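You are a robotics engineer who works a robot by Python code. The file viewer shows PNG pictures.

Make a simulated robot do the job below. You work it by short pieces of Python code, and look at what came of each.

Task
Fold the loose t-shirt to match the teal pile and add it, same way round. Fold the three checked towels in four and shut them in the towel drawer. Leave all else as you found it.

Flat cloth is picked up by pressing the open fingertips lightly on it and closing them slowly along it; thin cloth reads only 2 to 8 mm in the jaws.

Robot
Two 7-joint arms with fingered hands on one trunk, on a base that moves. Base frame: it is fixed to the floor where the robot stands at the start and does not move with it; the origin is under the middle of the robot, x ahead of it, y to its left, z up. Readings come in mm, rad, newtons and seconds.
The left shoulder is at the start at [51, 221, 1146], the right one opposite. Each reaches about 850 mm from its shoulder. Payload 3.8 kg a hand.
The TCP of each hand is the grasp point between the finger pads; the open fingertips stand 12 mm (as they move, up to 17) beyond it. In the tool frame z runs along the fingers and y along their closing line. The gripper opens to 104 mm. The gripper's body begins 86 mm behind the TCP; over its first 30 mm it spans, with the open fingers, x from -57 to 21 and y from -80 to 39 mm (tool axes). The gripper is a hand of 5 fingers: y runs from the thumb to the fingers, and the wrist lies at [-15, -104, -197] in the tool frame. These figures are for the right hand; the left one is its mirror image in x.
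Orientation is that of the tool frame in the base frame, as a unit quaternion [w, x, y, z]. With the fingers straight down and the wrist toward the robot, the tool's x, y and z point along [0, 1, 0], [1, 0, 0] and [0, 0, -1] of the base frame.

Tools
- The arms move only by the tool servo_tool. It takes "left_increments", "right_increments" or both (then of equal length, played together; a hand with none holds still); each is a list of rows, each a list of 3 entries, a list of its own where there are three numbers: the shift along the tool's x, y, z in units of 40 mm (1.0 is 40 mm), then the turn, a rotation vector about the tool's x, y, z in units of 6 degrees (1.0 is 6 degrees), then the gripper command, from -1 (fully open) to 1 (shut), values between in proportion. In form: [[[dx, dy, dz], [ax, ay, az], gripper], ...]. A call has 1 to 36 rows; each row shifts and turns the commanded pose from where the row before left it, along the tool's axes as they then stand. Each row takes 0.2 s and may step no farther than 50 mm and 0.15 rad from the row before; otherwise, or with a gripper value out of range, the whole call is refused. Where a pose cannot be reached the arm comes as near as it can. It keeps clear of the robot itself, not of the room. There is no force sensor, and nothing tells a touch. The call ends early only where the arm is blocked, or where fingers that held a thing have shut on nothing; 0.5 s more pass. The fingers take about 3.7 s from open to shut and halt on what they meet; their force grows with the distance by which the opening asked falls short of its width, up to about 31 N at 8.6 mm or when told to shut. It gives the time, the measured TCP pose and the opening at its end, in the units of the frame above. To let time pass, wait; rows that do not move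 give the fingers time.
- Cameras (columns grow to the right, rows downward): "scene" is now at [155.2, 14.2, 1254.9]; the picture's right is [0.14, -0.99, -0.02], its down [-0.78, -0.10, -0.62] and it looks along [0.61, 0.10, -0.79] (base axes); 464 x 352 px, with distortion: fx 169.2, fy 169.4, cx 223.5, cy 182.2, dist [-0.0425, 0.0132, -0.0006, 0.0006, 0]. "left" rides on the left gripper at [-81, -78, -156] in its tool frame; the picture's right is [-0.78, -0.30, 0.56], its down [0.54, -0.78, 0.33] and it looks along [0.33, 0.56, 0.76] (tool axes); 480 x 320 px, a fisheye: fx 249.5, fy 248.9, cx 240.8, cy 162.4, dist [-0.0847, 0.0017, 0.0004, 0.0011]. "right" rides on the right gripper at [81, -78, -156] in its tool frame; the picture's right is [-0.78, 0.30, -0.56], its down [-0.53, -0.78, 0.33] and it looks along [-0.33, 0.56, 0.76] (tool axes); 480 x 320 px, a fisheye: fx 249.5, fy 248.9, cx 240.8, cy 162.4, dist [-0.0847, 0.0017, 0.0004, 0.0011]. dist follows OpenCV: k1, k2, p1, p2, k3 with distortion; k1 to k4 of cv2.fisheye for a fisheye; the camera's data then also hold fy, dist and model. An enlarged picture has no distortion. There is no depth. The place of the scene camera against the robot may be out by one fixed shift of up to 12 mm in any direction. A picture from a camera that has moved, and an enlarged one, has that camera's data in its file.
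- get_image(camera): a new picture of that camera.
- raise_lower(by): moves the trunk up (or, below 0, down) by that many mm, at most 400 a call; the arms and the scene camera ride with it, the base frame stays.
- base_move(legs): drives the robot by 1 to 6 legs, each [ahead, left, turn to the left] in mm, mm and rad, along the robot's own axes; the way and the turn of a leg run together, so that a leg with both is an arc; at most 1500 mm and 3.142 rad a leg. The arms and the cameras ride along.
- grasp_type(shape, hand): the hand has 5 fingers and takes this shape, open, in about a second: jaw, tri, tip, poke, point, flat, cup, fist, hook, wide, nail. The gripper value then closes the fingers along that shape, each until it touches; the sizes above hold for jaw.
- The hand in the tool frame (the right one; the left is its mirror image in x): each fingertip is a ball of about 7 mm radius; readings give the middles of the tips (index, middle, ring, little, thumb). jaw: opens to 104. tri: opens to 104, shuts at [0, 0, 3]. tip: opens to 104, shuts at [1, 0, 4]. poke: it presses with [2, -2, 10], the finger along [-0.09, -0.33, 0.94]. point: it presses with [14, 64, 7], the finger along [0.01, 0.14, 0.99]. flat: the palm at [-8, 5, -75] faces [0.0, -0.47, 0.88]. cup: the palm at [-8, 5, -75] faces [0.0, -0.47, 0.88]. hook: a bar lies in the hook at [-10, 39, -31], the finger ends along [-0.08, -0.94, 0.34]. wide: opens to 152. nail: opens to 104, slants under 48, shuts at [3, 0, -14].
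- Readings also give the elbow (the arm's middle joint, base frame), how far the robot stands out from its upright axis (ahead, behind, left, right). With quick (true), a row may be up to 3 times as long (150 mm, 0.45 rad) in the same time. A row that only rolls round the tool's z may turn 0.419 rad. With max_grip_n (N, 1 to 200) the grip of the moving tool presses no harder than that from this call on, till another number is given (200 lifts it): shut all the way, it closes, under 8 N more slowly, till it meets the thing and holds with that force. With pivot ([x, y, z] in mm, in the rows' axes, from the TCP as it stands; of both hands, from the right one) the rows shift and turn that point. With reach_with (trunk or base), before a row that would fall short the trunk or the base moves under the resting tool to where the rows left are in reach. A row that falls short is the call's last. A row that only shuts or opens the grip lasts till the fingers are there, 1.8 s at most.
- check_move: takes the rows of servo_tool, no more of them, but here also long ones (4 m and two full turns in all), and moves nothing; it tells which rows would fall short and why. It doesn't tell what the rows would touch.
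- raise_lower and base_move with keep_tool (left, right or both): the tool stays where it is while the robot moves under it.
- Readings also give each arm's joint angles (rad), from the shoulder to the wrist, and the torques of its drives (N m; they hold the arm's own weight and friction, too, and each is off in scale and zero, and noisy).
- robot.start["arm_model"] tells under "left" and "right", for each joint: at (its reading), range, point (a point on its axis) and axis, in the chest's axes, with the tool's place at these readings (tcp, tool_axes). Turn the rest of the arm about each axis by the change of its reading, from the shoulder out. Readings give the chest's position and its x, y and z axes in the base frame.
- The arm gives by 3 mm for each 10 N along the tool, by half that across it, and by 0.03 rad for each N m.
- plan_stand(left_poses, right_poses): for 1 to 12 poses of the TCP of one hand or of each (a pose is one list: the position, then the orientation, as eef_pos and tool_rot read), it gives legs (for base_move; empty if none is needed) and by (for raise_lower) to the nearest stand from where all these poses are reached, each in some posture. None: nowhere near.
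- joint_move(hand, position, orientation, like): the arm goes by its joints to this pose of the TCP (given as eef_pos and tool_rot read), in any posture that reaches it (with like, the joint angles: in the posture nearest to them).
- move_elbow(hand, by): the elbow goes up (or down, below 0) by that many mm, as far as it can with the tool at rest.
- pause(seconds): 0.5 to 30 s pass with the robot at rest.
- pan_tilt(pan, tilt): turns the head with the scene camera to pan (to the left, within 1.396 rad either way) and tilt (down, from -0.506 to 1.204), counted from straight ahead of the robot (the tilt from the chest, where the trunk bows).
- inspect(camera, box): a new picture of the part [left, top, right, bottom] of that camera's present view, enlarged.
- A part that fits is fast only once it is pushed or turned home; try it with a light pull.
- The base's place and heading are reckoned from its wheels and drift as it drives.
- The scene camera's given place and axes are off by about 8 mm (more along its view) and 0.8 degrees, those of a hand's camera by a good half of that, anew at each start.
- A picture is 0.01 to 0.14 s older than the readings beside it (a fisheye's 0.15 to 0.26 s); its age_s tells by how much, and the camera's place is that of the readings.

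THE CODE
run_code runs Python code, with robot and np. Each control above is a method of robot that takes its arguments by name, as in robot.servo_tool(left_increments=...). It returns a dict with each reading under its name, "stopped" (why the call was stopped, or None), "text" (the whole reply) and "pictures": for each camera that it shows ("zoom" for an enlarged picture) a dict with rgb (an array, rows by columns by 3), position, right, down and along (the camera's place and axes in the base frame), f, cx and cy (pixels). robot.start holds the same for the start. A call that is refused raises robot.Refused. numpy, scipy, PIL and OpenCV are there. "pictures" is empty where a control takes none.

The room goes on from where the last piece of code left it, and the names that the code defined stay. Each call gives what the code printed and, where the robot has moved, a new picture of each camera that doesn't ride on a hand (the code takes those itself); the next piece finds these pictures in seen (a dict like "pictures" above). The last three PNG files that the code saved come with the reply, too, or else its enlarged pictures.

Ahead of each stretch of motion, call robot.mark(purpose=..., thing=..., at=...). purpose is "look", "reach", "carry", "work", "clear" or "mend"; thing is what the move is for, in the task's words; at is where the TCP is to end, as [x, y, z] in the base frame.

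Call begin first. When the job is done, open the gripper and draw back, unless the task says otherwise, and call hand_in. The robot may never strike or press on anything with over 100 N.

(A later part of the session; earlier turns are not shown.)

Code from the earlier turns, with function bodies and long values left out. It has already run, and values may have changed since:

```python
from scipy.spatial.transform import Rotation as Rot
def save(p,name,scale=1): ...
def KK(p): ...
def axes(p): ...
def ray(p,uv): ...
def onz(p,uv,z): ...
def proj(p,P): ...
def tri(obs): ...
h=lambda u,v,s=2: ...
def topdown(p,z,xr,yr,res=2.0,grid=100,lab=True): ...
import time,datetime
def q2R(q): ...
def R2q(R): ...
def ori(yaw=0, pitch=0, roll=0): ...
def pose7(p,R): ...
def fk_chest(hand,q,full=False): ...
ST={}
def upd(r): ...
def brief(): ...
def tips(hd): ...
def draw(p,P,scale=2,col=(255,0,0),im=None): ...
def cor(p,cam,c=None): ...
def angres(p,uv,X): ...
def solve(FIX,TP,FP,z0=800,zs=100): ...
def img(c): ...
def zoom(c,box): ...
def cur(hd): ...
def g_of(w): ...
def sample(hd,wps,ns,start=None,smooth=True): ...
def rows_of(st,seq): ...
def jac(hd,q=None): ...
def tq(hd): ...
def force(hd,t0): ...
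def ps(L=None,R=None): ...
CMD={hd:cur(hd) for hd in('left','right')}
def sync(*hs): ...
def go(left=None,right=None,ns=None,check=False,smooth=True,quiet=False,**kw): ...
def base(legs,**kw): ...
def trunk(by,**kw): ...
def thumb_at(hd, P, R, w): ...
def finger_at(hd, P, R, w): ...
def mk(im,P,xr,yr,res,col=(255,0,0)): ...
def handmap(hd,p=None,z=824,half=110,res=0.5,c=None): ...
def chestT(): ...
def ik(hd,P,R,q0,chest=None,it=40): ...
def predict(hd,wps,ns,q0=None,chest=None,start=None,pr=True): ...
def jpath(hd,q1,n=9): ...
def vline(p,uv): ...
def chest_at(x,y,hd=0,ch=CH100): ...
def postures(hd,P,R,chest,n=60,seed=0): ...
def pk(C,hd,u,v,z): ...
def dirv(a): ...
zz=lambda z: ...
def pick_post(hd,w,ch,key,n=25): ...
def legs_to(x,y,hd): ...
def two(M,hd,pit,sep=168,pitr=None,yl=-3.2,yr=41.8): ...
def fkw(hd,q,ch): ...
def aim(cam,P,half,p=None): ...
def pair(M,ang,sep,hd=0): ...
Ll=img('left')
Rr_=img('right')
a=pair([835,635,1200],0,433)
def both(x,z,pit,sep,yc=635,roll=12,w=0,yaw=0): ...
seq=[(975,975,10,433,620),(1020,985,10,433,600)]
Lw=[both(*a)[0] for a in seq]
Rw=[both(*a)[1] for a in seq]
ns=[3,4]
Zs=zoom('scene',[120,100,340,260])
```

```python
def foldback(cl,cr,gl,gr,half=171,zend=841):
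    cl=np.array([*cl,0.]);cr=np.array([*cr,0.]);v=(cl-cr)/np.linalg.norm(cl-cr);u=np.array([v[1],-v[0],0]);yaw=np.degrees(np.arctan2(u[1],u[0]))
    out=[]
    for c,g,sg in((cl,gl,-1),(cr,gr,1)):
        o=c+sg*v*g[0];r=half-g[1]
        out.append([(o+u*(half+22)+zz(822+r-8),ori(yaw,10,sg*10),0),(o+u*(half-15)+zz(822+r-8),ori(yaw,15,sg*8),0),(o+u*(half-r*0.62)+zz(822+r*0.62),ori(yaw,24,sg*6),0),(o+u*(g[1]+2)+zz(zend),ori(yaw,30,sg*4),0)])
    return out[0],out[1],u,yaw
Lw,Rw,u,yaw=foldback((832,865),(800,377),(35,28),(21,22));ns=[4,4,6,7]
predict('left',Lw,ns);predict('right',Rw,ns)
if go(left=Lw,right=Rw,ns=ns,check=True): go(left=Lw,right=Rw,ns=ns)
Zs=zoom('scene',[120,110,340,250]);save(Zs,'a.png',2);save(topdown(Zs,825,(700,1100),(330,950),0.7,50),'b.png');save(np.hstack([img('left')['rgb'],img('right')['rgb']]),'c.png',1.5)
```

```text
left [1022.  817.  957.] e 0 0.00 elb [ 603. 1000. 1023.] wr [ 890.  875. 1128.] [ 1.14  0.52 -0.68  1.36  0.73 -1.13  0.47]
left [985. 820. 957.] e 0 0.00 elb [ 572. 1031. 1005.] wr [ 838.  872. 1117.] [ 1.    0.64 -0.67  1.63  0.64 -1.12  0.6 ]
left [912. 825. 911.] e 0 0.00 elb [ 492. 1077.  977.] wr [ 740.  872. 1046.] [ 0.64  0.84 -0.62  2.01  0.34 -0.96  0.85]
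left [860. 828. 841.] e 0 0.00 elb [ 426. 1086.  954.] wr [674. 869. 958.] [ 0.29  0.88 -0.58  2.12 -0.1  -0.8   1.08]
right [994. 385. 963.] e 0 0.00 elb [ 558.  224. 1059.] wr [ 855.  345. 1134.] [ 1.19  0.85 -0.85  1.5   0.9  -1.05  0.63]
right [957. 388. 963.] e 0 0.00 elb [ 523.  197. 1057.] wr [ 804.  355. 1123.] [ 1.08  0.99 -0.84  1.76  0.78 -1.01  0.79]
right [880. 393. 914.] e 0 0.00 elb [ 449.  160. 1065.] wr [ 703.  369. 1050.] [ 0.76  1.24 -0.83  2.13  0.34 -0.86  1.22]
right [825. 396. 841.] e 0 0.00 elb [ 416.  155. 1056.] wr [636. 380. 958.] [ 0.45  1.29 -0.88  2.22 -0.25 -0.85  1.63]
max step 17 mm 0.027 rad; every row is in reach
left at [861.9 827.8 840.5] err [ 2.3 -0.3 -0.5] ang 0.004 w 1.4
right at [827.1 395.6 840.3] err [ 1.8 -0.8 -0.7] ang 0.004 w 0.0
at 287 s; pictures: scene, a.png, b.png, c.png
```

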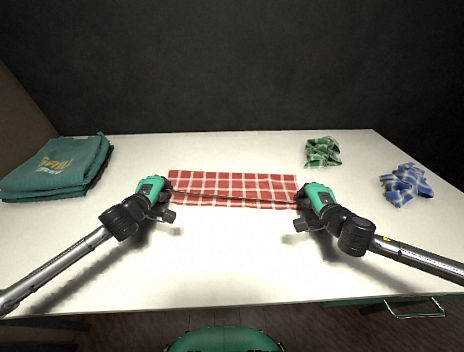

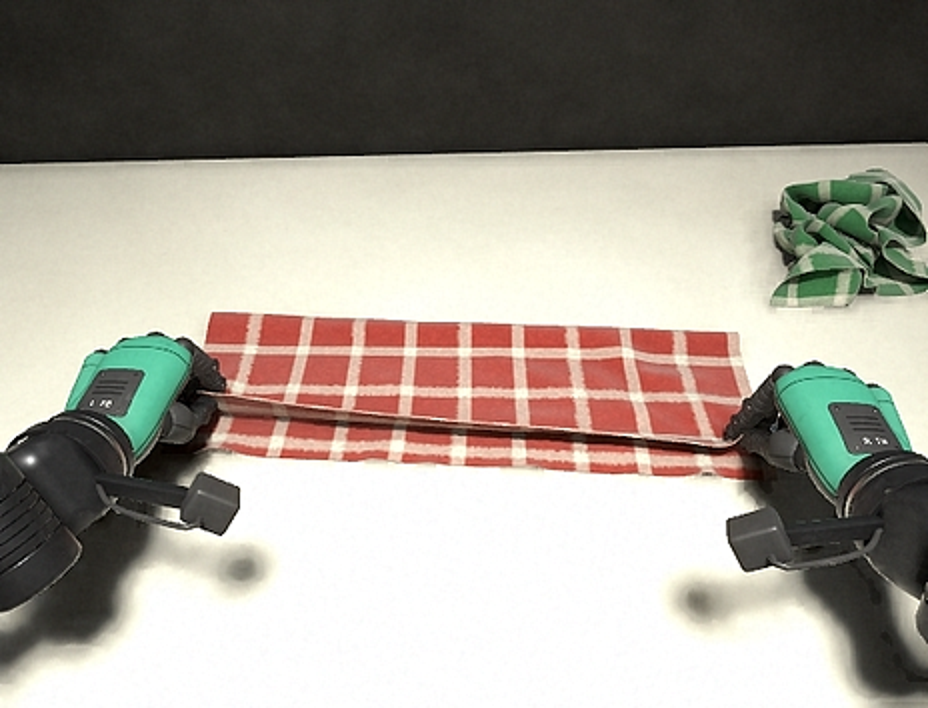

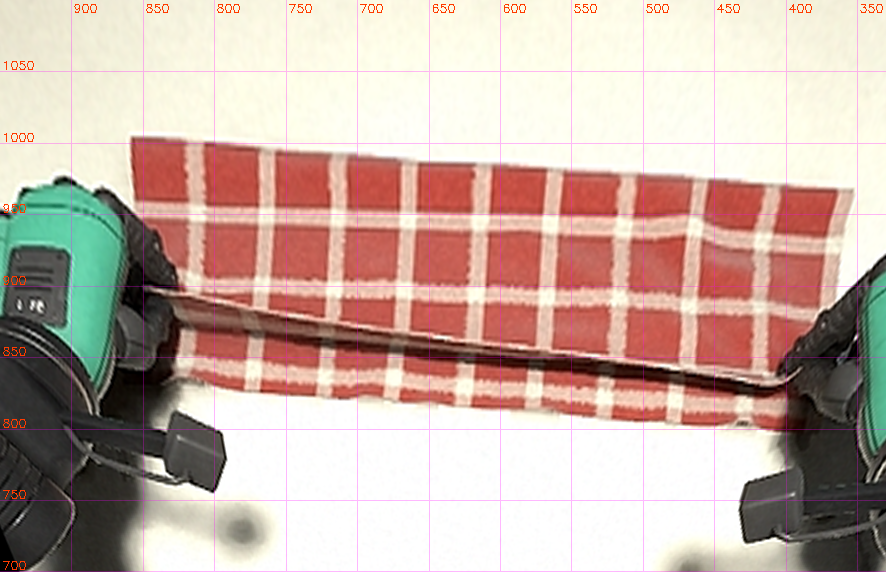

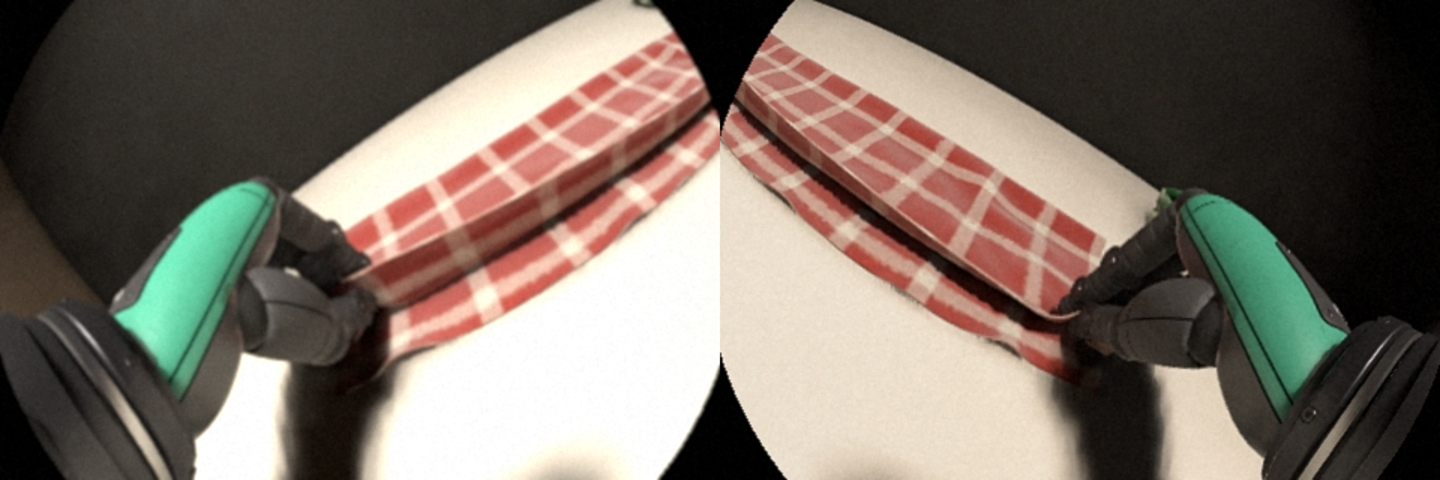

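```python
def release_back(u,yaw):
    W={}
    for hd,sg in(('left',-1),('right',1)):
        p=CMD[hd][0].copy();p[2]=0
        W[hd]=[(p-u*7+zz(841),ori(yaw,30,sg*4),0),(p-u*14+zz(846),ori(yaw,24,sg*3),24),(p-u*62+zz(846),ori(yaw,12,0),28),(p-u*70+zz(895),ori(yaw,5,0),34)]
    return W['left'],W['right'],[1,5,5,3]
Lw,Rw,ns=release_back(u,yaw)
predict('left',Lw,ns);predict('right',Rw,ns)
if go(left=Lw,right=Rw,ns=ns,check=True): go(left=Lw,right=Rw,ns=ns)
Zs=zoom('scene',[120,110,340,250]);save(Zs,'a.png',2);save(topdown(Zs,825,(700,1100),(330,950),0.7,50),'b.png');save(np.hstack([img('left')['rgb'],img('right')['rgb']]),'c.png',1.5)
```

```text
left [853. 829. 841.] e 0 0.00 elb [ 422. 1090.  958.] wr [667. 869. 959.] [ 0.28  0.9  -0.59  2.14 -0.11 -0.8   1.11]
left [846. 829. 846.] e 0 0.00 elb [ 436. 1095.  968.] wr [672. 866. 983.] [ 0.36  0.93 -0.62  2.17  0.06 -0.93  1.03]
left [798. 832. 846.] e 0 0.00 elb [ 442. 1104.  983.] wr [ 656.  857. 1017.] [ 0.41  0.98 -0.63  2.28  0.28 -1.18  0.95]
left [790. 833. 895.] e 0 0.00 elb [ 470. 1101.  994.] wr [ 670.  856. 1082.] [ 0.57  0.96 -0.58  2.31  0.55 -1.41  0.86]
right [818. 397. 841.] e 0 0.00 elb [ 413.  153. 1059.] wr [629. 381. 958.] [ 0.42  1.31 -0.87  2.24 -0.26 -0.85  1.64]
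right [811. 397. 846.] e 0 0.00 elb [ 417.  151. 1066.] wr [635. 383. 983.] [ 0.49  1.33 -0.86  2.27 -0.03 -0.9   1.49]
right [763. 400. 846.] e 0 0.00 elb [ 415.  146. 1085.] wr [ 620.  395. 1017.] [ 0.55  1.39 -0.86  2.39  0.29 -1.05  1.33]
right [755. 401. 895.] e 0 0.00 elb [ 420.  144. 1101.] wr [ 633.  394. 1082.] [ 0.69  1.41 -0.77  2.42  0.66 -1.18  1.16]
max step 23 mm 0.043 rad; every row is in reach
left at [791.2 832.4 893.8] err [ 1.4 -0.3 -1.2] ang 0.007 w 32.9
right at [757.3 399.7 894.3] err [ 1.8 -1.3 -0.7] ang 0.009 w 33.1
at 291 s; pictures: scene, a.png, b.png, c.png
```

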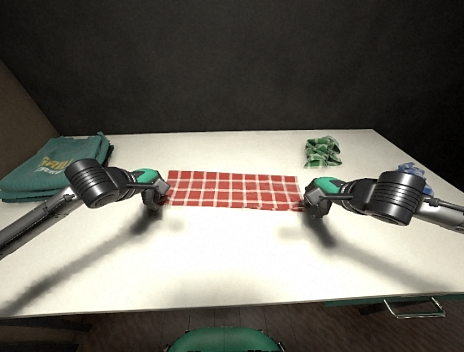

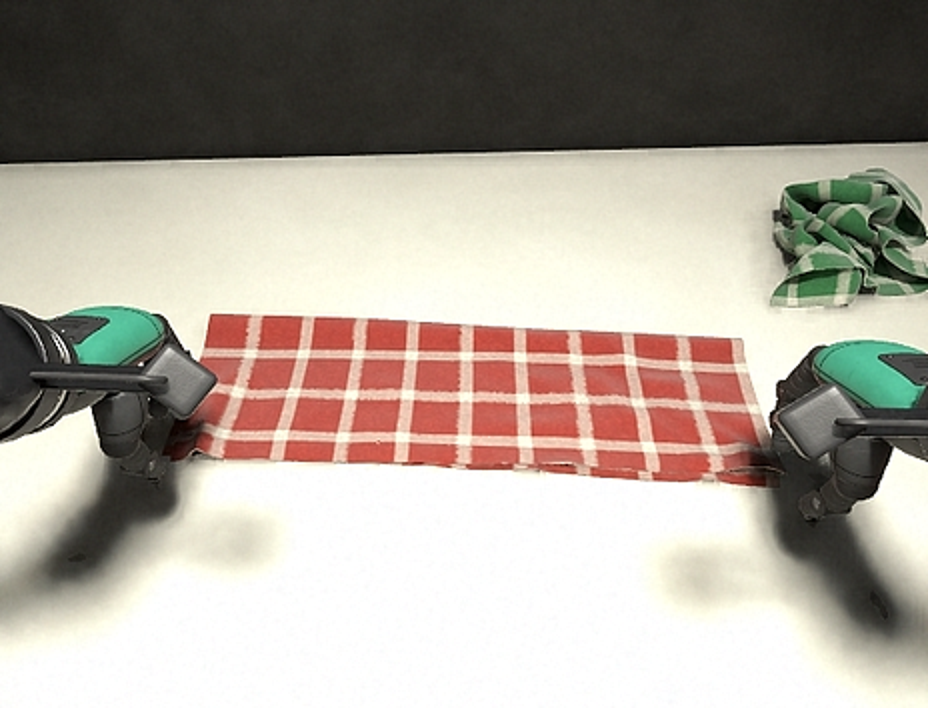

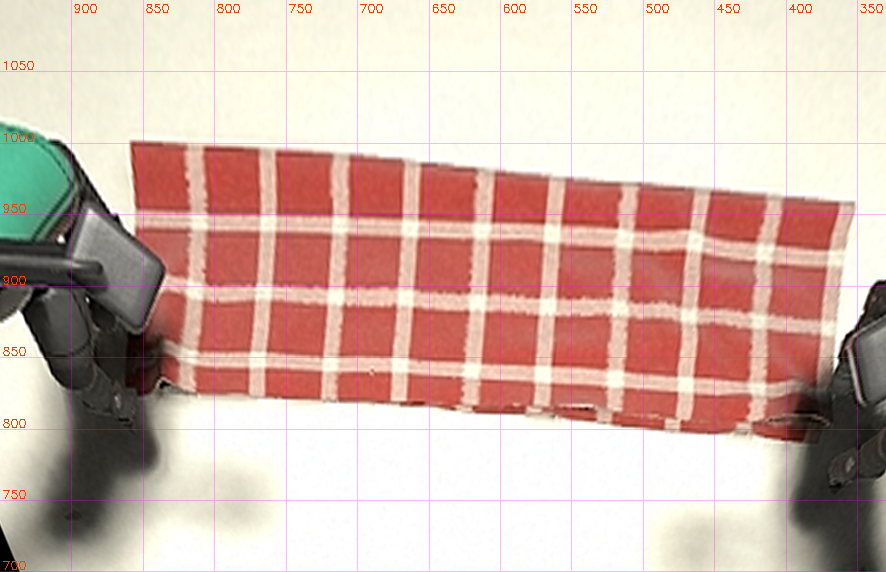

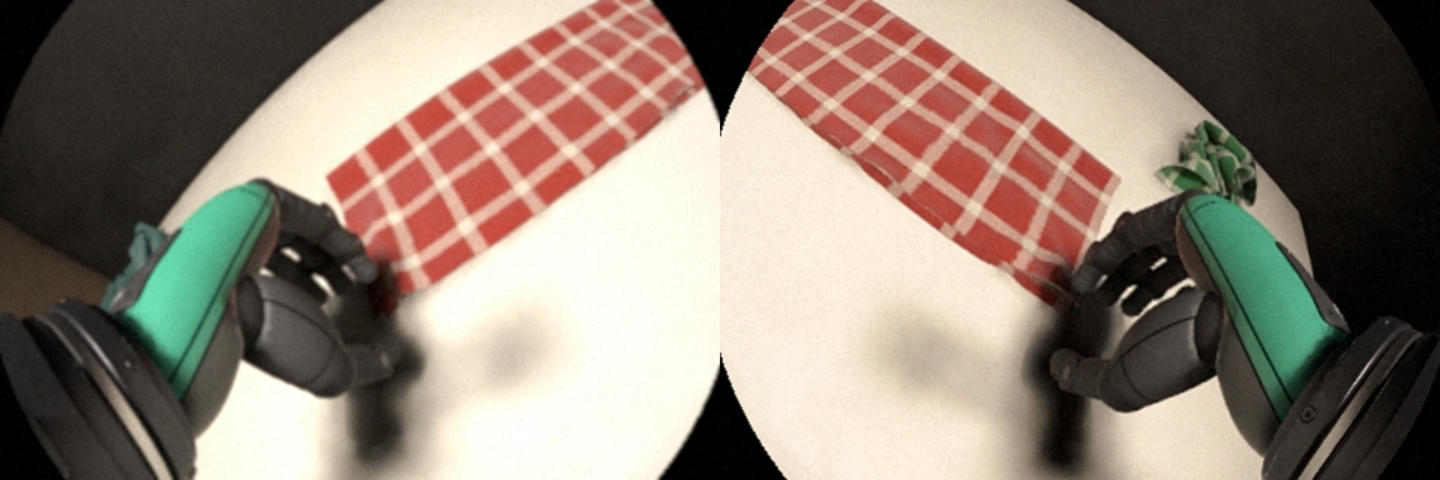

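```python
print(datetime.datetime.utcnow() if hasattr(datetime,'datetime') else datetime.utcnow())
brief()
p=img('scene'); save(p,'s.png',2)
```

```text
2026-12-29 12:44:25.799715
left [791.2 832.4 893.8] ypr [-3.7  5.3  0.2] w 32.9 elb [469.9, 1102.1, 993.9] q [0.579, 0.965, -0.586, 2.307, 0.541, -1.4, 0.866]
right [757.3 399.7 894.3] ypr [-3.9  5.4 -0.2] w 33.1 elb [420.1, 144.1, 1100.0] q [0.674, 1.408, -0.752, 2.423, 0.649, -1.185, 1.162]
t 290.7 base [320.1, 653.0, -0.005] chest [330.1, 650.6, 1151.9] [0.99, -0.0046, -0.1412] trunk [-225.0, 231.0] out [530.0, 380.0, 530.0, 580.0]
at 291 s; pictures: s.png
```

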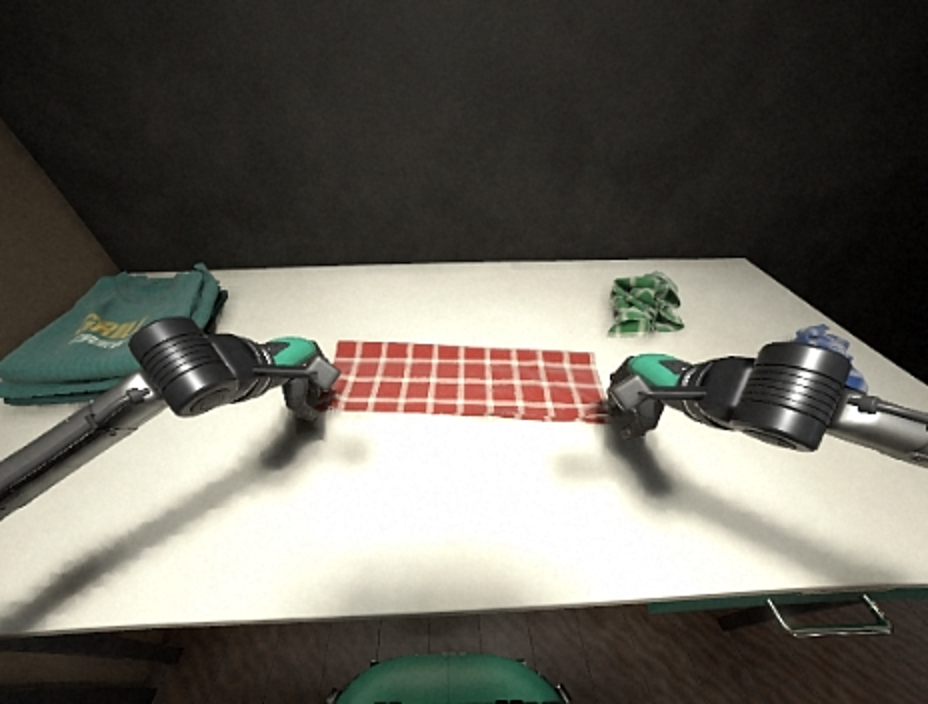

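```python
z=zoom('scene',[150,130,330,266]); 
td=topdown(z,824,(720,1080),(280,940),res=0.7,grid=50); save(td,'td.png')
save(z,'z.png',2)
print(robot.start['arm_model']['right'])
```

```text
{'at': [0.82519, 0.39689, -0.4852, 1.81479, 0.35867, -1.64899, 0.5407], 'range': [[-1.15192, 2.96706], [-0.40143, 2.56563], [-2.56563, 2.56563], [0.03491, 2.51327], [-2.86234, 2.86234], [-2.00713, 2.00713], [-3.00197, 3.00197]], 'point': [[39.7, -152.1, 0.2], [39.7, -221.1, 0.2], [99.1, -255.0, -54.6], [259.3, -321.3, -166.8], [341.4, -275.7, -111.4], [463.4, -161.8, 36.5], [502.7, -162.2, -2.0]], 'axis': [[0.0, -1.0, 0.0], [-0.6783, 0.0, -0.7348], [0.6777, -0.3865, -0.6256], [0.065, -0.8159, 0.5746], [0.5471, 0.5107, 0.6632], [0.3538, -0.8592, 0.3697], [0.7135, -0.0077, -0.7006]], 'slides': [False, False, False, False, False, False, False], 'tcp': [596.1, -148.4, -143.1], 'tool_axes': [[0.0079, 1.0, -0.0029], [0.9889, -0.0074, 0.1483], [0.1483, -0.004, -0.9889]]}
at 291 s; pictures: td.png, z.png
```

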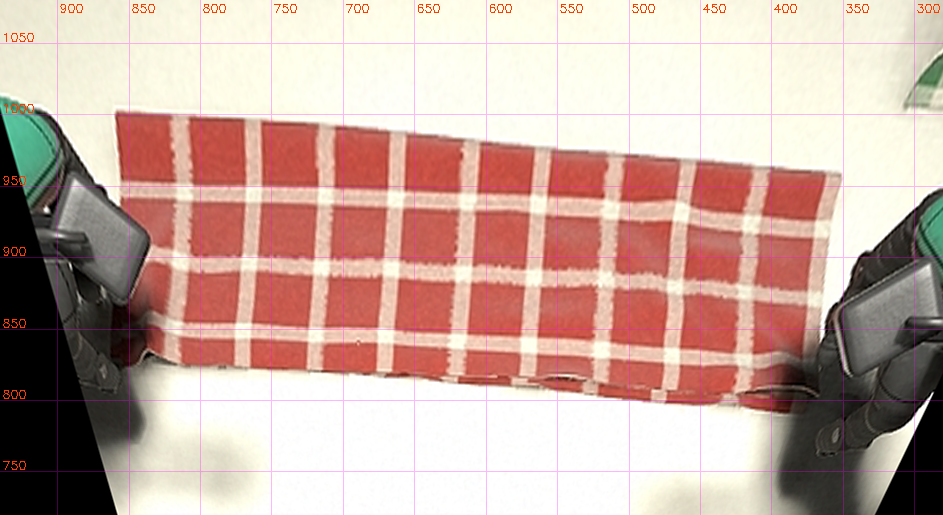

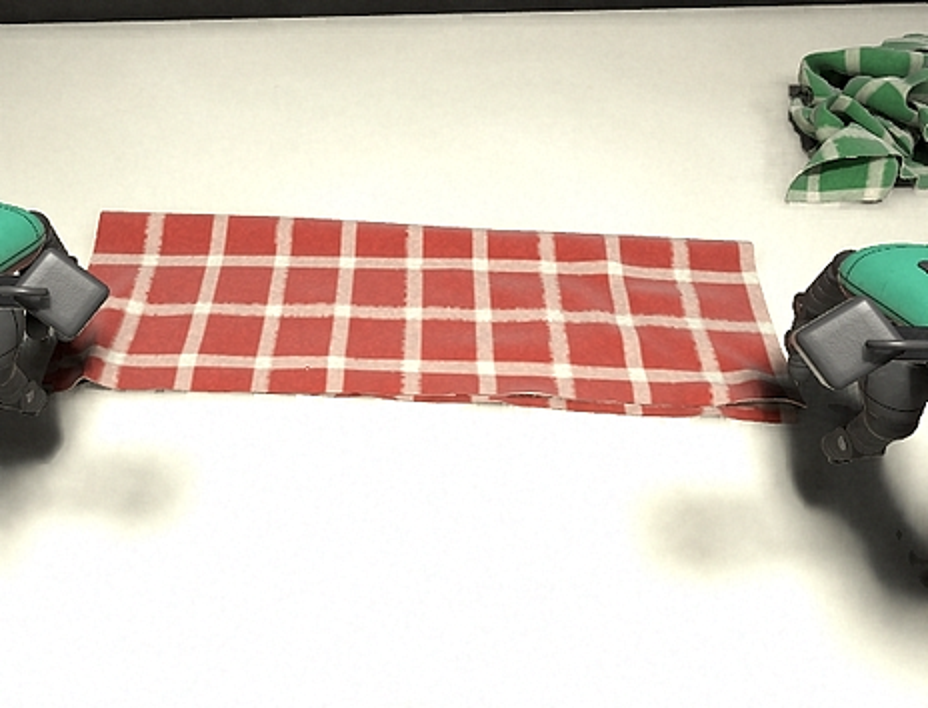

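```python
pA=aim('scene',[537,120,690],40)
robot.mark(purpose='look',thing='towel drawer handle',at=[537,120,690])
r=upd(robot.pan_tilt(pan=-1.15,tilt=0.8))
p=img('scene'); save(p,'s.png',2)
pB=aim('scene',[537,120,690],45,p); save(pB,'z.png',2); save(pA,'a.png',2)
print(p['position'],pA['position'])
```

```text
[ 418.07   563.964 1267.253] [ 481.728  651.962 1273.257]
at 292 s; pictures: scene, s.png, z.png, a.png
```

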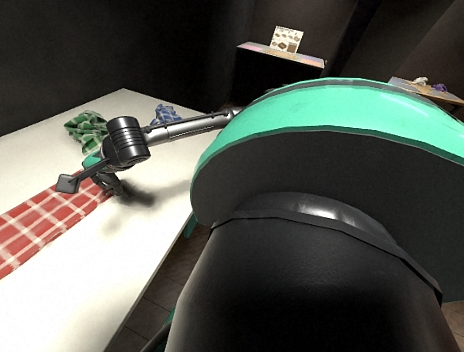

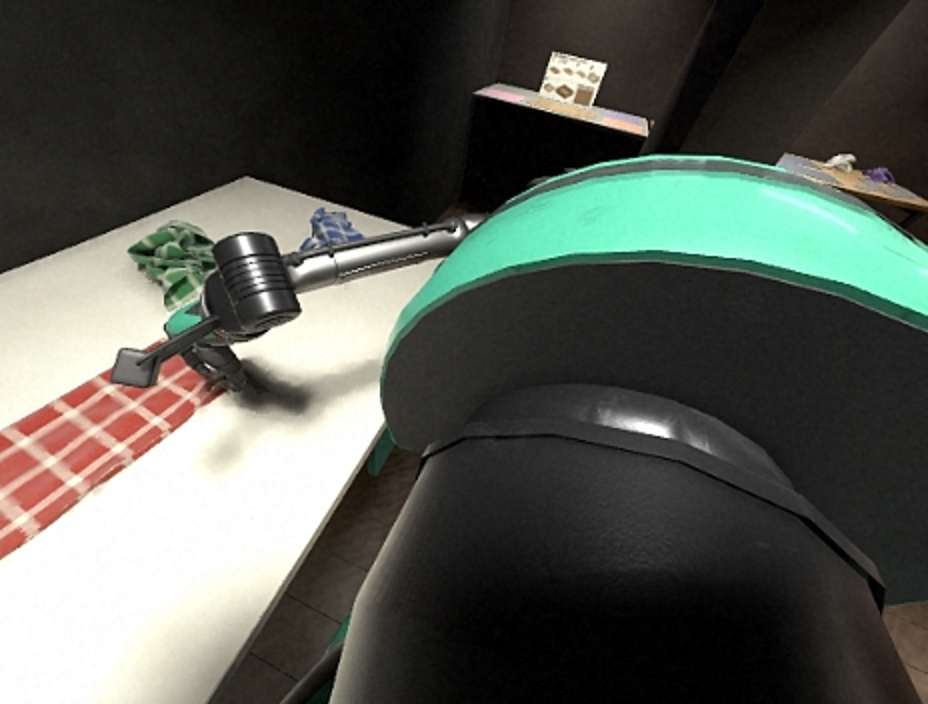

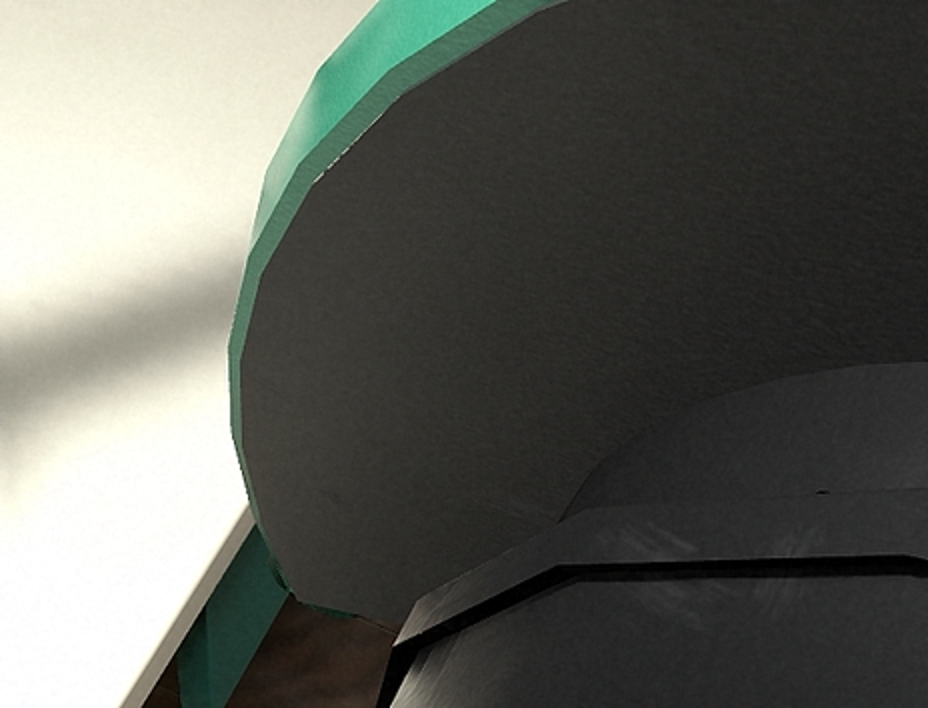

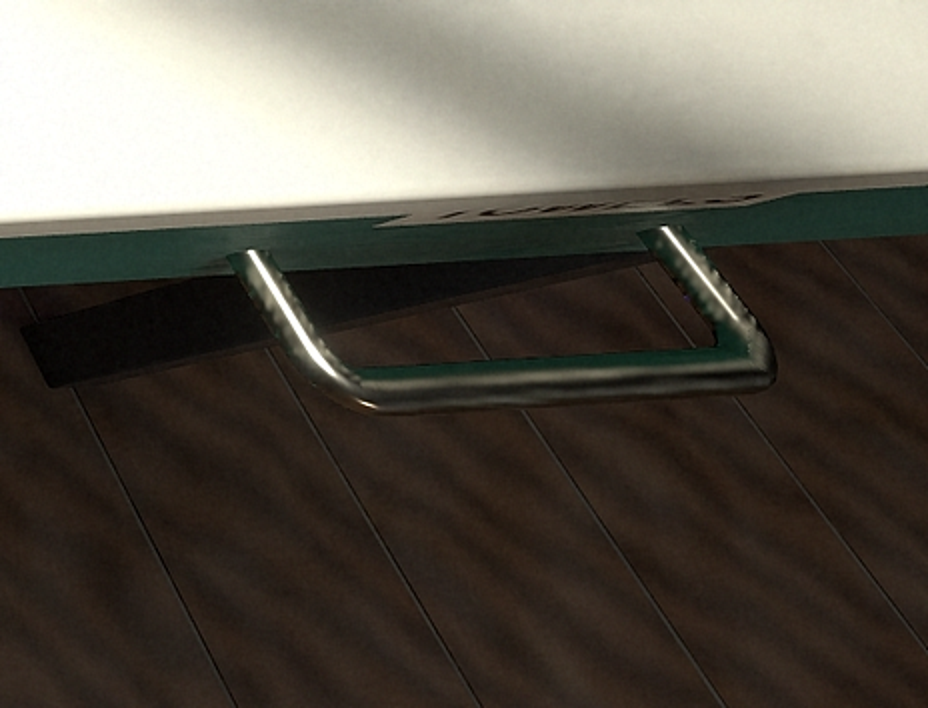

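```python
zc=zoom('scene',[262,18,312,58]); save(zc,'z.png',2)
for z0 in (670,690,710):
    print(z0,[onz(pA,h(u,v),z0).round() for u,v in [(250,262),(660,235),(370,392),(755,365)]])
print([onz(pA,h(u,v),821).round() for u,v in [(5,217),(460,192),(920,170)]])
ch=chestT()
for pit in (45,60,75):
  for rl in (0,-20):
    for P in ([520,140,690],[380,140,690],[220,140,690]):
        o=postures('right',P,ori(0,pit,rl),ch,n=15)
        print(pit,rl,P,len(o),[ (x[0].round(1).tolist(),x[1][3].round().tolist()) for x in o[:1]+o[-1:]])
```

```text
670 [array([[566., 160., 670.]]), array([[571.,  10., 670.]]), array([[531., 145., 670.]]), array([[535.,  12., 670.]])]
690 [array([[563., 176., 690.]]), array([[568.,  32., 690.]]), array([[529., 162., 690.]]), array([[533.,  33., 690.]])]
710 [array([[561., 193., 710.]]), array([[565.,  53., 710.]]), array([[528., 179., 710.]]), array([[532.,  54., 710.]])]
[array([[556., 341., 821.]]), array([[559., 216., 821.]]), array([[561.,  87., 821.]])]
45 0 [520, 140, 690] 4 [([-0.1, -0.1, 1.5, 1.5, 1.7, -1.5, -1.8], [297.0, 437.0, 862.0]), ([-0.5, 0.0, 1.0, 1.5, 2.2, -1.2, -1.9], [209.0, 404.0, 901.0])]
45 0 [380, 140, 690] 4 [([-0.0, 0.0, 2.0, 1.3, 1.4, -2.0, -1.9], [314.0, 401.0, 859.0]), ([-0.6, -0.0, 1.2, 1.3, 2.2, -1.5, -2.0], [180.0, 409.0, 923.0])]
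45 0 [220, 140, 690] 4 [([-0.6, 0.2, 1.6, 0.5, 2.0, -2.0, -2.3], [183.0, 334.0, 940.0]), ([-0.7, 0.2, 1.4, 0.5, 2.2, -1.9, -2.3], [172.0, 333.0, 951.0])]
45 -20 [520, 140, 690] 7 [([0.5, -0.2, 2.2, 1.7, 1.2, -1.8, -2.1], [461.0, 462.0, 870.0]), ([-0.8, 1.3, -0.7, 1.7, -1.5, -1.5, 2.7], [316.0, 149.0, 1077.0])]
45 -20 [380, 140, 690] 7 [([0.2, -0.1, 2.3, 1.5, 1.3, -2.0, -2.1], [380.0, 427.0, 853.0]), ([-1.0, 1.1, -0.6, 1.5, -1.7, -1.7, 2.8], [252.0, 171.0, 1070.0])]
45 -20 [220, 140, 690] 4 [([-0.3, 0.0, 2.2, 0.9, 1.6, -2.0, -2.3], [231.0, 396.0, 889.0]), ([-0.8, -0.0, 1.2, 0.9, 2.6, -1.6, -2.5], [141.0, 410.0, 962.0])]
60 0 [520, 140, 690] 4 [([0.3, 0.0, 2.0, 1.2, 1.3, -2.0, -2.0], [406.0, 392.0, 858.0]), ([-0.4, 0.0, 1.1, 1.2, 2.4, -1.4, -2.1], [240.0, 390.0, 885.0])]
60 0 [380, 140, 690] 4 [([-0.1, 0.1, 1.9, 0.9, 1.8, -2.0, -2.0], [280.0, 376.0, 872.0]), ([-0.5, 0.1, 1.2, 0.9, 2.4, -1.7, -2.2], [207.0, 374.0, 908.0])]
60 0 [220, 140, 690] 0 []
60 -20 [520, 140, 690] 6 [([0.4, -0.1, 2.2, 1.4, 1.4, -1.8, -2.2], [438.0, 443.0, 862.0]), ([-0.6, 1.1, -0.7, 1.4, -1.6, -1.7, 2.8], [284.0, 177.0, 1023.0])]
60 -20 [380, 140, 690] 7 [([0.1, -0.0, 2.2, 1.2, 1.6, -2.0, -2.1], [347.0, 415.0, 854.0]), ([-0.8, 0.9, -0.6, 1.2, -1.8, -1.8, 3.0], [219.0, 211.0, 1019.0])]
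60 -20 [220, 140, 690] 0 []
75 0 [520, 140, 690] 5 [([0.2, 0.1, 1.9, 0.8, 1.7, -2.0, -2.1], [365.0, 361.0, 861.0]), ([-0.1, 1.0, -1.3, 0.8, -1.7, -2.0, -3.0], [326.0, 208.0, 958.0])]
75 0 [380, 140, 690] 0 []
75 0 [220, 140, 690] 0 []
75 -20 [520, 140, 690] 7 [([0.3, -0.0, 2.1, 1.1, 1.6, -1.9, -2.2], [413.0, 417.0, 857.0]), ([-0.2, 1.0, -1.2, 1.1, -1.5, -2.0, 3.0], [321.0, 202.0, 967.0])]
75 -20 [380, 140, 690] 5 [([-0.0, 0.0, 2.0, 0.8, 2.0, -2.0, -2.2], [302.0, 395.0, 863.0]), ([-0.4, 0.0, 1.2, 0.8, 2.7, -1.8, -2.5], [230.0, 398.0, 890.0])]
75 -20 [220, 140, 690] 0 []
at 292 s; pictures: z.png
```

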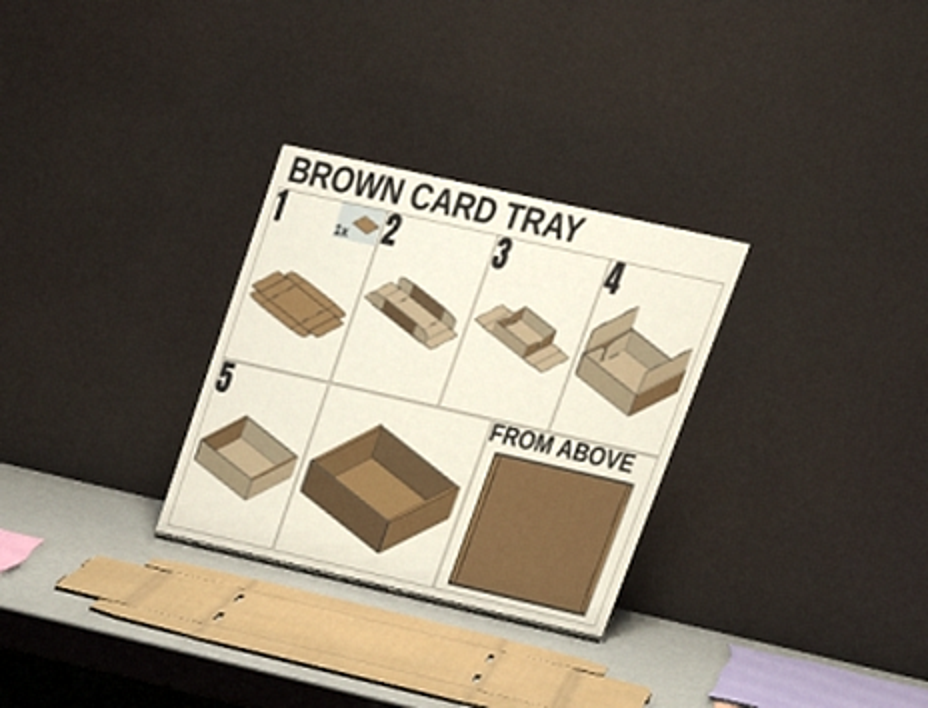

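```python
bx,by_,bh=ST['robot x, y, heading'];Rz=Rot.from_euler('z',bh).as_matrix();cp,C=chestT()
CH0=(Rz.T@(cp-[bx,by_,0]),Rz.T@C)
def ride(hd,x,y,hdg):
    bx,by_,bh=ST['robot x, y, heading'];Rd=Rot.from_euler('z',np.radians(hdg)-bh).as_matrix();p,R=cur(hd)
    return Rd@(p-[bx,by_,0])+[x,y,0],Rd@R
for st in [(300,680,-50),(200,620,-40),(100,560,-30),(50,520,-20)]:
    ch=chest_at(*st,ch=CH0);s=ride('right',*st);print(st,s[0].round())
    predict('right',[([450,105,760],ori(0,55,0),34),([540,105,685],ori(0,55,0),34),([380,105,685],ori(0,55,0),0),([200,105,685],ori(0,55,0),0)],[10,4,8,8],chest=ch,start=s)
print(ps(R=[([540,105,685],ori(0,55,0)),([380,105,685],ori(0,55,0)),([200,105,685],ori(0,55,0))]))
```

```text
(300, 680, -50) [389. 183. 894.]
right [450. 105. 760.] e 38 0.21 elb [ 103.  216. 1093.] wr [237. 166. 797.] [ 1.56  0.94 -2.57  1.53 -1.69 -1.13  3.  ]
right [540. 105. 685.] e 47 0.22 elb [ 196.  225. 1046.] wr [317. 173. 744.] [ 1.4   0.59 -2.57  1.23 -1.45 -1.17  3.  ]
right [380. 105. 685.] e 47 0.24 elb [  99.  228. 1051.] wr [169. 175. 734.] [ 1.32  0.91 -2.57  1.33 -1.74 -1.32  3.  ]
right [200. 105. 685.] e 74 0.31 elb [  53.  260. 1015.] wr [  8. 196. 695.] [ 1.    1.   -2.57  1.06 -1.82 -1.76  3.  ]
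(200, 620, -40) [374. 146. 894.]
right [450. 105. 760.] e 14 0.08 elb [  89.  129. 1091.] wr [229. 118. 793.] [ 1.55  0.93 -2.57  1.57 -1.58 -1.15  3.  ]
right [540. 105. 685.] e 28 0.13 elb [ 186.  161. 1037.] wr [313. 136. 734.] [ 1.37  0.55 -2.57  1.21 -1.3  -1.19  3.  ]
right [380. 105. 685.] e 21 0.10 elb [  84.  142. 1045.] wr [159. 127. 725.] [ 1.3   0.9  -2.57  1.38 -1.62 -1.35  3.  ]
right [200. 105. 685.] e 29 0.14 elb [  -3.  158. 1048.] wr [-16. 138. 720.] [ 1.08  1.16 -2.57  1.35 -1.86 -1.6   3.  ]
(100, 560, -30) [354. 124. 894.]
right [450. 105. 760.] e 0 0.00 elb [ -14.   86. 1011.] wr [228.  90. 788.] [ 0.69  1.08 -1.38  1.57 -1.94 -0.74  3.  ]
right [540. 105. 685.] e 21 0.09 elb [106. 109. 984.] wr [310.  87. 726.] [ 1.01  0.69 -1.86  1.06 -1.67 -0.9   3.  ]
right [380. 105. 685.] e 0 0.00 elb [  53.   76. 1024.] wr [158.  90. 713.] [ 1.14  0.92 -2.33  1.37 -1.6  -1.28  3.  ]
right [200. 105. 685.] e 0 0.00 elb [ -24.   73. 1042.] wr [-21.  90. 713.] [ 1.    1.16 -2.48  1.45 -1.77 -1.58  3.  ]
(50, 520, -20) [376. 134. 894.]
right [450. 105. 760.] e 0 0.00 elb [-23.  45. 996.] wr [228.  90. 788.] [ 0.33  1.09 -1.    1.66 -1.83 -0.71  2.81]
right [540. 105. 685.] e 0 0.00 elb [ 95.  84. 954.] wr [318.  90. 713.] [ 0.76  0.72 -1.47  1.07 -1.82 -0.83  3.  ]
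right [380. 105. 685.] e 0 0.00 elb [ -5.  43. 995.] wr [158.  90. 713.] [ 0.52  1.08 -1.5   1.48 -1.8  -1.06  2.88]
right [200. 105. 685.] e 0 0.00 elb [ -62.   34. 1035.] wr [-22.  90. 713.] [ 0.26  1.28 -1.63  1.57 -1.88 -1.45  2.89]
legs: [[-150.0, -75.0, 0.0]] by: -100.0
at 292 s; pictures: scene
```

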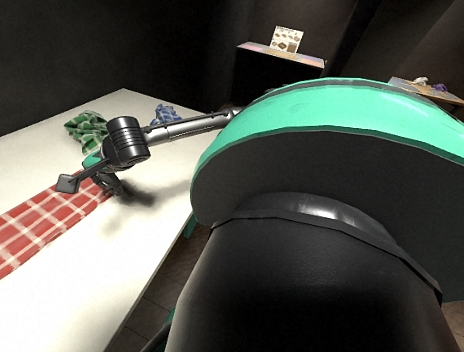

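```python
for st in [(100,560,-30),(0,480,-10),(-80,380,0),(-120,300,0)]:
  for pit,rl in ((35,0),(35,-15)):
    ch=chest_at(*st,ch=CH0);s=ride('right',*st);print(st,pit,rl,s[0].round())
    predict('right',[([470,105,780],ori(0,pit,rl),34),([538,105,685],ori(0,pit,rl),34),([380,105,685],ori(0,pit,rl),0),([200,105,685],ori(0,pit,rl),0)],[10,4,8,8],chest=ch,start=s)
```

```text
(100, 560, -30) 35 0 [354. 124. 894.]
right [470. 105. 780.] e 0 0.00 elb [-38. 101. 994.] wr [271.  90. 882.] [ 0.39  1.05 -0.76  1.78 -0.2  -0.04  1.16]
right [538. 105. 685.] e 0 0.00 elb [ 47. 147. 927.] wr [339.  90. 787.] [ 0.53  0.65 -0.81  1.26 -0.29  0.13  1.04]
right [380. 105. 685.] e 0 0.00 elb [-95. 166. 948.] wr [181.  90. 787.] [-0.11  0.86 -0.35  1.65 -0.24  0.23  0.91]
right [200. 105. 685.] e 0 0.00 elb [-200.  223. 1011.] wr [  1.  90. 787.] [-0.81  0.83  0.18  1.77 -0.17  0.57  0.75]
(100, 560, -30) 35 -15 [354. 124. 894.]
right [470. 105. 780.] e 0 0.00 elb [-37. 107. 985.] wr [273. 142. 879.] [ 0.37  1.02 -0.81  1.89 -0.59 -0.39  1.34]
right [538. 105. 685.] e 0 0.00 elb [ 36. 179. 902.] wr [341. 142. 784.] [ 0.39  0.56 -0.68  1.38 -0.95 -0.14  1.38]
right [380. 105. 685.] e 0 0.00 elb [-104.  251.  902.] wr [183. 142. 784.] [-0.26  0.53 -0.11  1.76 -1.18  0.1   1.39]
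right [200. 105. 685.] e 0 0.00 elb [-177.  369.  941.] wr [  3. 142. 784.] [-0.71  0.24  0.41  1.88 -0.98  0.61  1.03]
(0, 480, -10) 35 0 [388. 157. 894.]
right [470. 105. 780.] e 0 0.00 elb [   3.  -21. 1037.] wr [271.  90. 882.] [ 0.32  1.24 -0.84  1.92 -0.76 -0.46  1.94]
right [538. 105. 685.] e 0 0.00 elb [ 50.  48. 939.] wr [339.  90. 787.] [ 0.39  0.79 -0.76  1.39 -1.18 -0.23  2.09]
right [380. 105. 685.] e 0 0.00 elb [ -46.   -0. 1007.] wr [181.  90. 787.] [-0.11  1.14 -0.66  1.81 -1.4  -0.54  2.39]
right [200. 105. 685.] e 0 0.00 elb [ -60.  -28. 1088.] wr [  1.  90. 787.] [-0.54  1.44 -0.79  1.97 -1.61 -1.09  2.63]
(0, 480, -10) 35 -15 [388. 157. 894.]
right [470. 105. 780.] e 0 0.00 elb [  15.  -11. 1016.] wr [273. 142. 879.] [ 0.39  1.16 -0.93  1.98 -0.63 -0.79  1.59]
right [538. 105. 685.] e 0 0.00 elb [ 67.  49. 942.] wr [341. 142. 784.] [ 0.49  0.79 -0.96  1.46 -0.88 -0.6   1.71]
right [380. 105. 685.] e 0 0.00 elb [-22.  -1. 999.] wr [183. 142. 784.] [ 0.11  1.13 -0.96  1.87 -1.08 -0.86  1.95]
right [200. 105. 685.] e 0 0.00 elb [ -58.  -22. 1064.] wr [  3. 142. 784.] [-0.24  1.37 -1.12  2.03 -1.39 -1.27  2.24]
(-80, 380, 0) 35 0 [358. 129. 894.]
right [470. 105. 780.] e 0 0.00 elb [  25.  -93. 1002.] wr [271.  90. 882.] [ 0.38  1.1  -0.85  1.91 -0.55 -0.68  1.7 ]
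right [538. 105. 685.] e 0 0.00 elb [ 66. -20. 933.] wr [339.  90. 787.] [ 0.48  0.73 -0.84  1.36 -0.88 -0.44  1.85]
right [380. 105. 685.] e 0 0.00 elb [-27. -82. 976.] wr [181.  90. 787.] [ 0.04  1.02 -0.8   1.84 -1.05 -0.72  2.04]
right [200. 105. 685.] e 0 0.00 elb [ -71. -112. 1036.] wr [  1.  90. 787.] [-0.37  1.24 -0.91  2.08 -1.38 -1.13  2.29]
(-80, 380, 0) 35 -15 [358. 129. 894.]
right [470. 105. 780.] e 0 0.00 elb [ 46. -74. 982.] wr [273. 142. 879.] [ 0.48  0.99 -0.97  1.92 -0.54 -1.01  1.47]
right [538. 105. 685.] e 0 0.00 elb [ 88.  -7. 933.] wr [341. 142. 784.] [ 0.58  0.68 -1.02  1.36 -0.76 -0.78  1.64]
right [380. 105. 685.] e 0 0.00 elb [  3. -69. 962.] wr [183. 142. 784.] [ 0.24  0.97 -1.05  1.85 -0.9  -1.06  1.76]
right [200. 105. 685.] e 0 0.00 elb [ -54.  -98. 1003.] wr [  3. 142. 784.] [-0.1   1.15 -1.21  2.09 -1.21 -1.4   1.96]
(-120, 300, 0) 35 0 [318.  49. 894.]
right [470. 105. 780.] e 0 0.00 elb [  29. -121.  953.] wr [271.  90. 882.] [ 0.53  0.82 -0.92  1.8  -0.48 -0.77  1.47]
right [538. 105. 685.] e 0 0.00 elb [ 68. -43. 917.] wr [339.  90. 787.] [ 0.62  0.5  -0.91  1.2  -0.81 -0.49  1.71]
right [380. 105. 685.] e 0 0.00 elb [ -34. -115.  927.] wr [181.  90. 787.] [ 0.22  0.79 -0.9   1.77 -0.92 -0.77  1.78]
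right [200. 105. 685.] e 0 0.00 elb [-111. -157.  973.] wr [  1.  90. 787.] [-0.18  1.01 -0.99  2.08 -1.27 -1.07  2.  ]
(-120, 300, 0) 35 -15 [318.  49. 894.]
right [470. 105. 780.] e 0 0.00 elb [ 57. -97. 947.] wr [273. 142. 879.] [ 0.65  0.72 -1.07  1.77 -0.53 -1.1   1.36]
right [538. 105. 685.] e 0 0.00 elb [ 94. -25. 926.] wr [341. 142. 784.] [ 0.74  0.44 -1.12  1.16 -0.73 -0.83  1.6 ]
right [380. 105. 685.] e 0 0.00 elb [  7. -99. 924.] wr [183. 142. 784.] [ 0.43  0.73 -1.17  1.74 -0.83 -1.14  1.62]
right [200. 105. 685.] e 0 0.00 elb [ -68. -137.  945.] wr [  3. 142. 784.] [ 0.11  0.91 -1.32  2.04 -1.12 -1.44  1.75]
at 292 s; pictures: none, as the robot has not moved
```

```python
robot.mark(purpose='reach',thing='towel drawer handle',at=[538,105,690])
upd(robot.pan_tilt(pan=-0.2,tilt=0.65))
r=base(legs_to(-70,400,0)); print(r['stopped']); brief()
p=img('scene'); save(p,'s.png',2)
pC=aim('scene',[537,105,700],50,p); save(pC,'z.png',2)
pr=img('right'); save(pr,'r.png',2)
```

```text
None
left [412.3 593.  893.2] ypr [-2.8  5.3  0.2] w 32.9 elb [86.0, 855.9, 994.0] q [0.579, 0.963, -0.588, 2.306, 0.541, -1.4, 0.866]
right [384.3 160.  893.9] ypr [-2.9  5.  -0.1] w 33.1 elb [51.2, -101.9, 1099.9] q [0.675, 1.408, -0.75, 2.423, 0.658, -1.185, 1.161]
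t 297.3 base [-57.5, 402.3, 0.016] chest [-46.0, 403.7, 1151.8] [0.9898, 0.0117, -0.1422] trunk [-225.0, 232.0] out [530.0, 390.0, 530.0, 580.0]
at 297 s; pictures: scene, s.png, z.png, r.png
```

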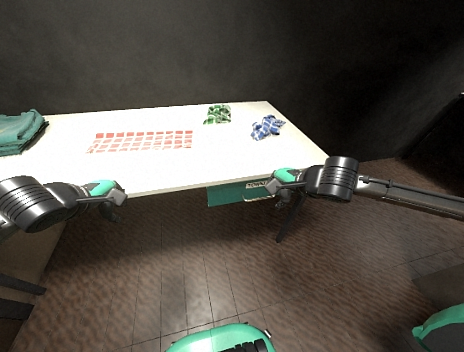

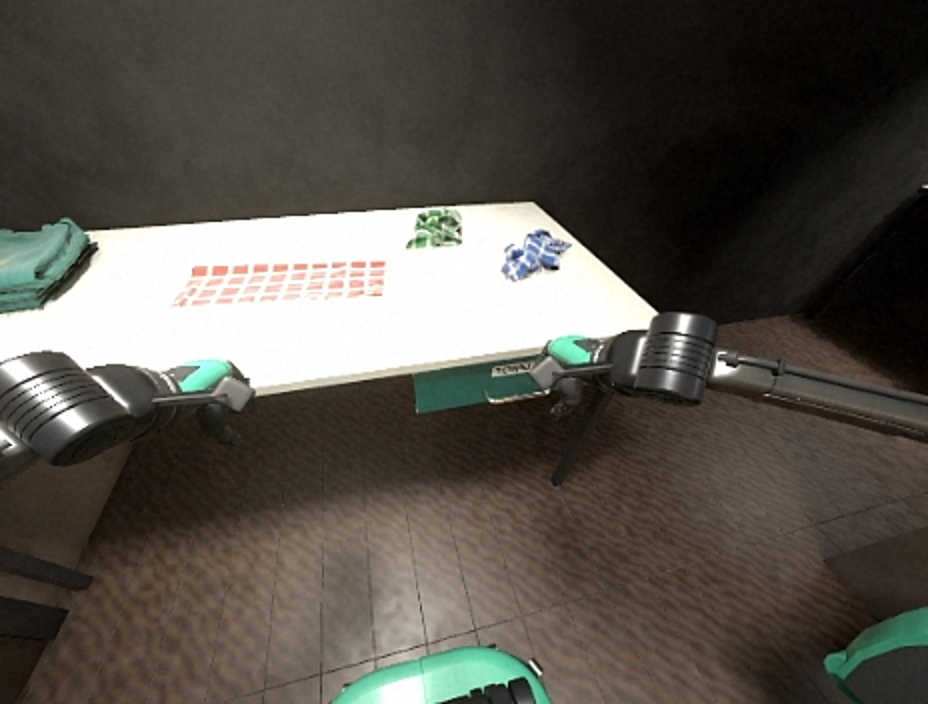

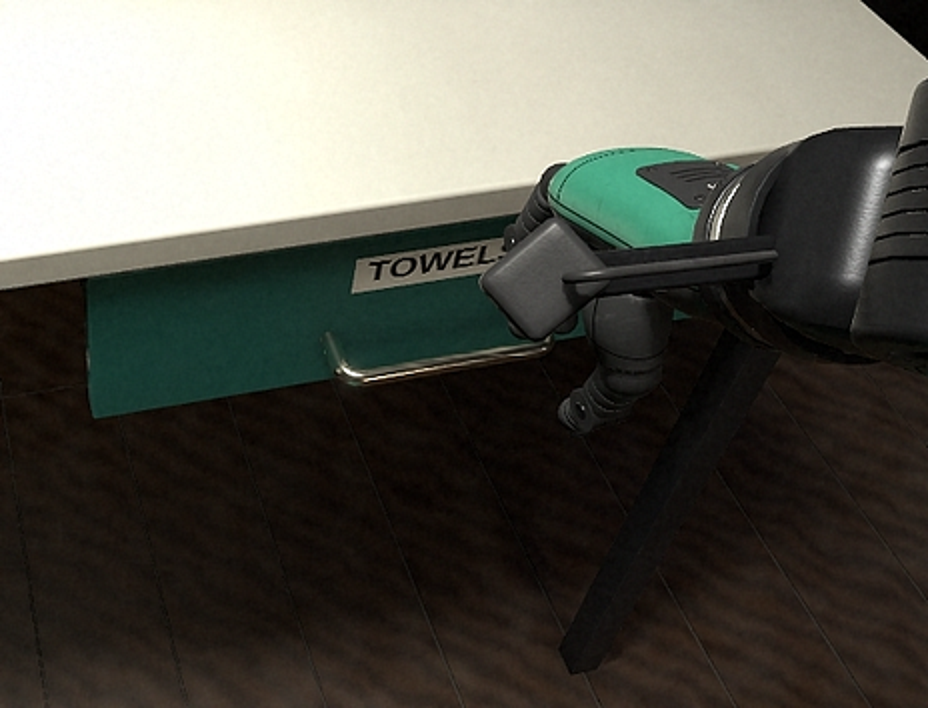

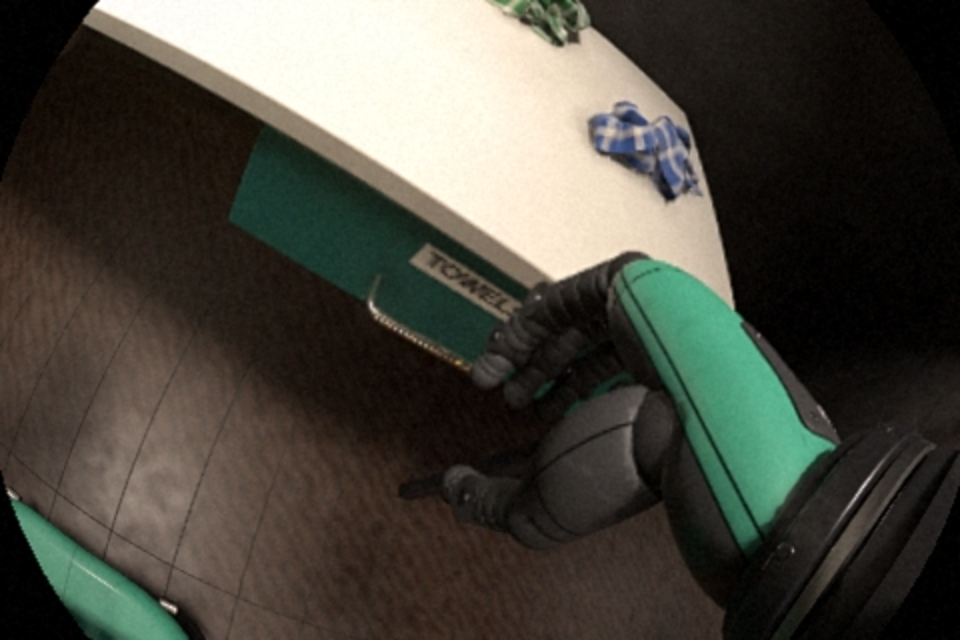

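```python
zr=aim('right',[537,130,690],55,pr); save(zr,'r.png',2)
zl=aim('left',[537,130,690],45); save(zl,'l.png',2)
pC2=aim('scene',[537,120,690],22); save(pC2,'z.png',2)
print(zr['rgb'].shape,zl['rgb'].shape)
```

```text
(480, 480, 3) (480, 480, 3)
at 297 s; pictures: r.png, l.png, z.png
```

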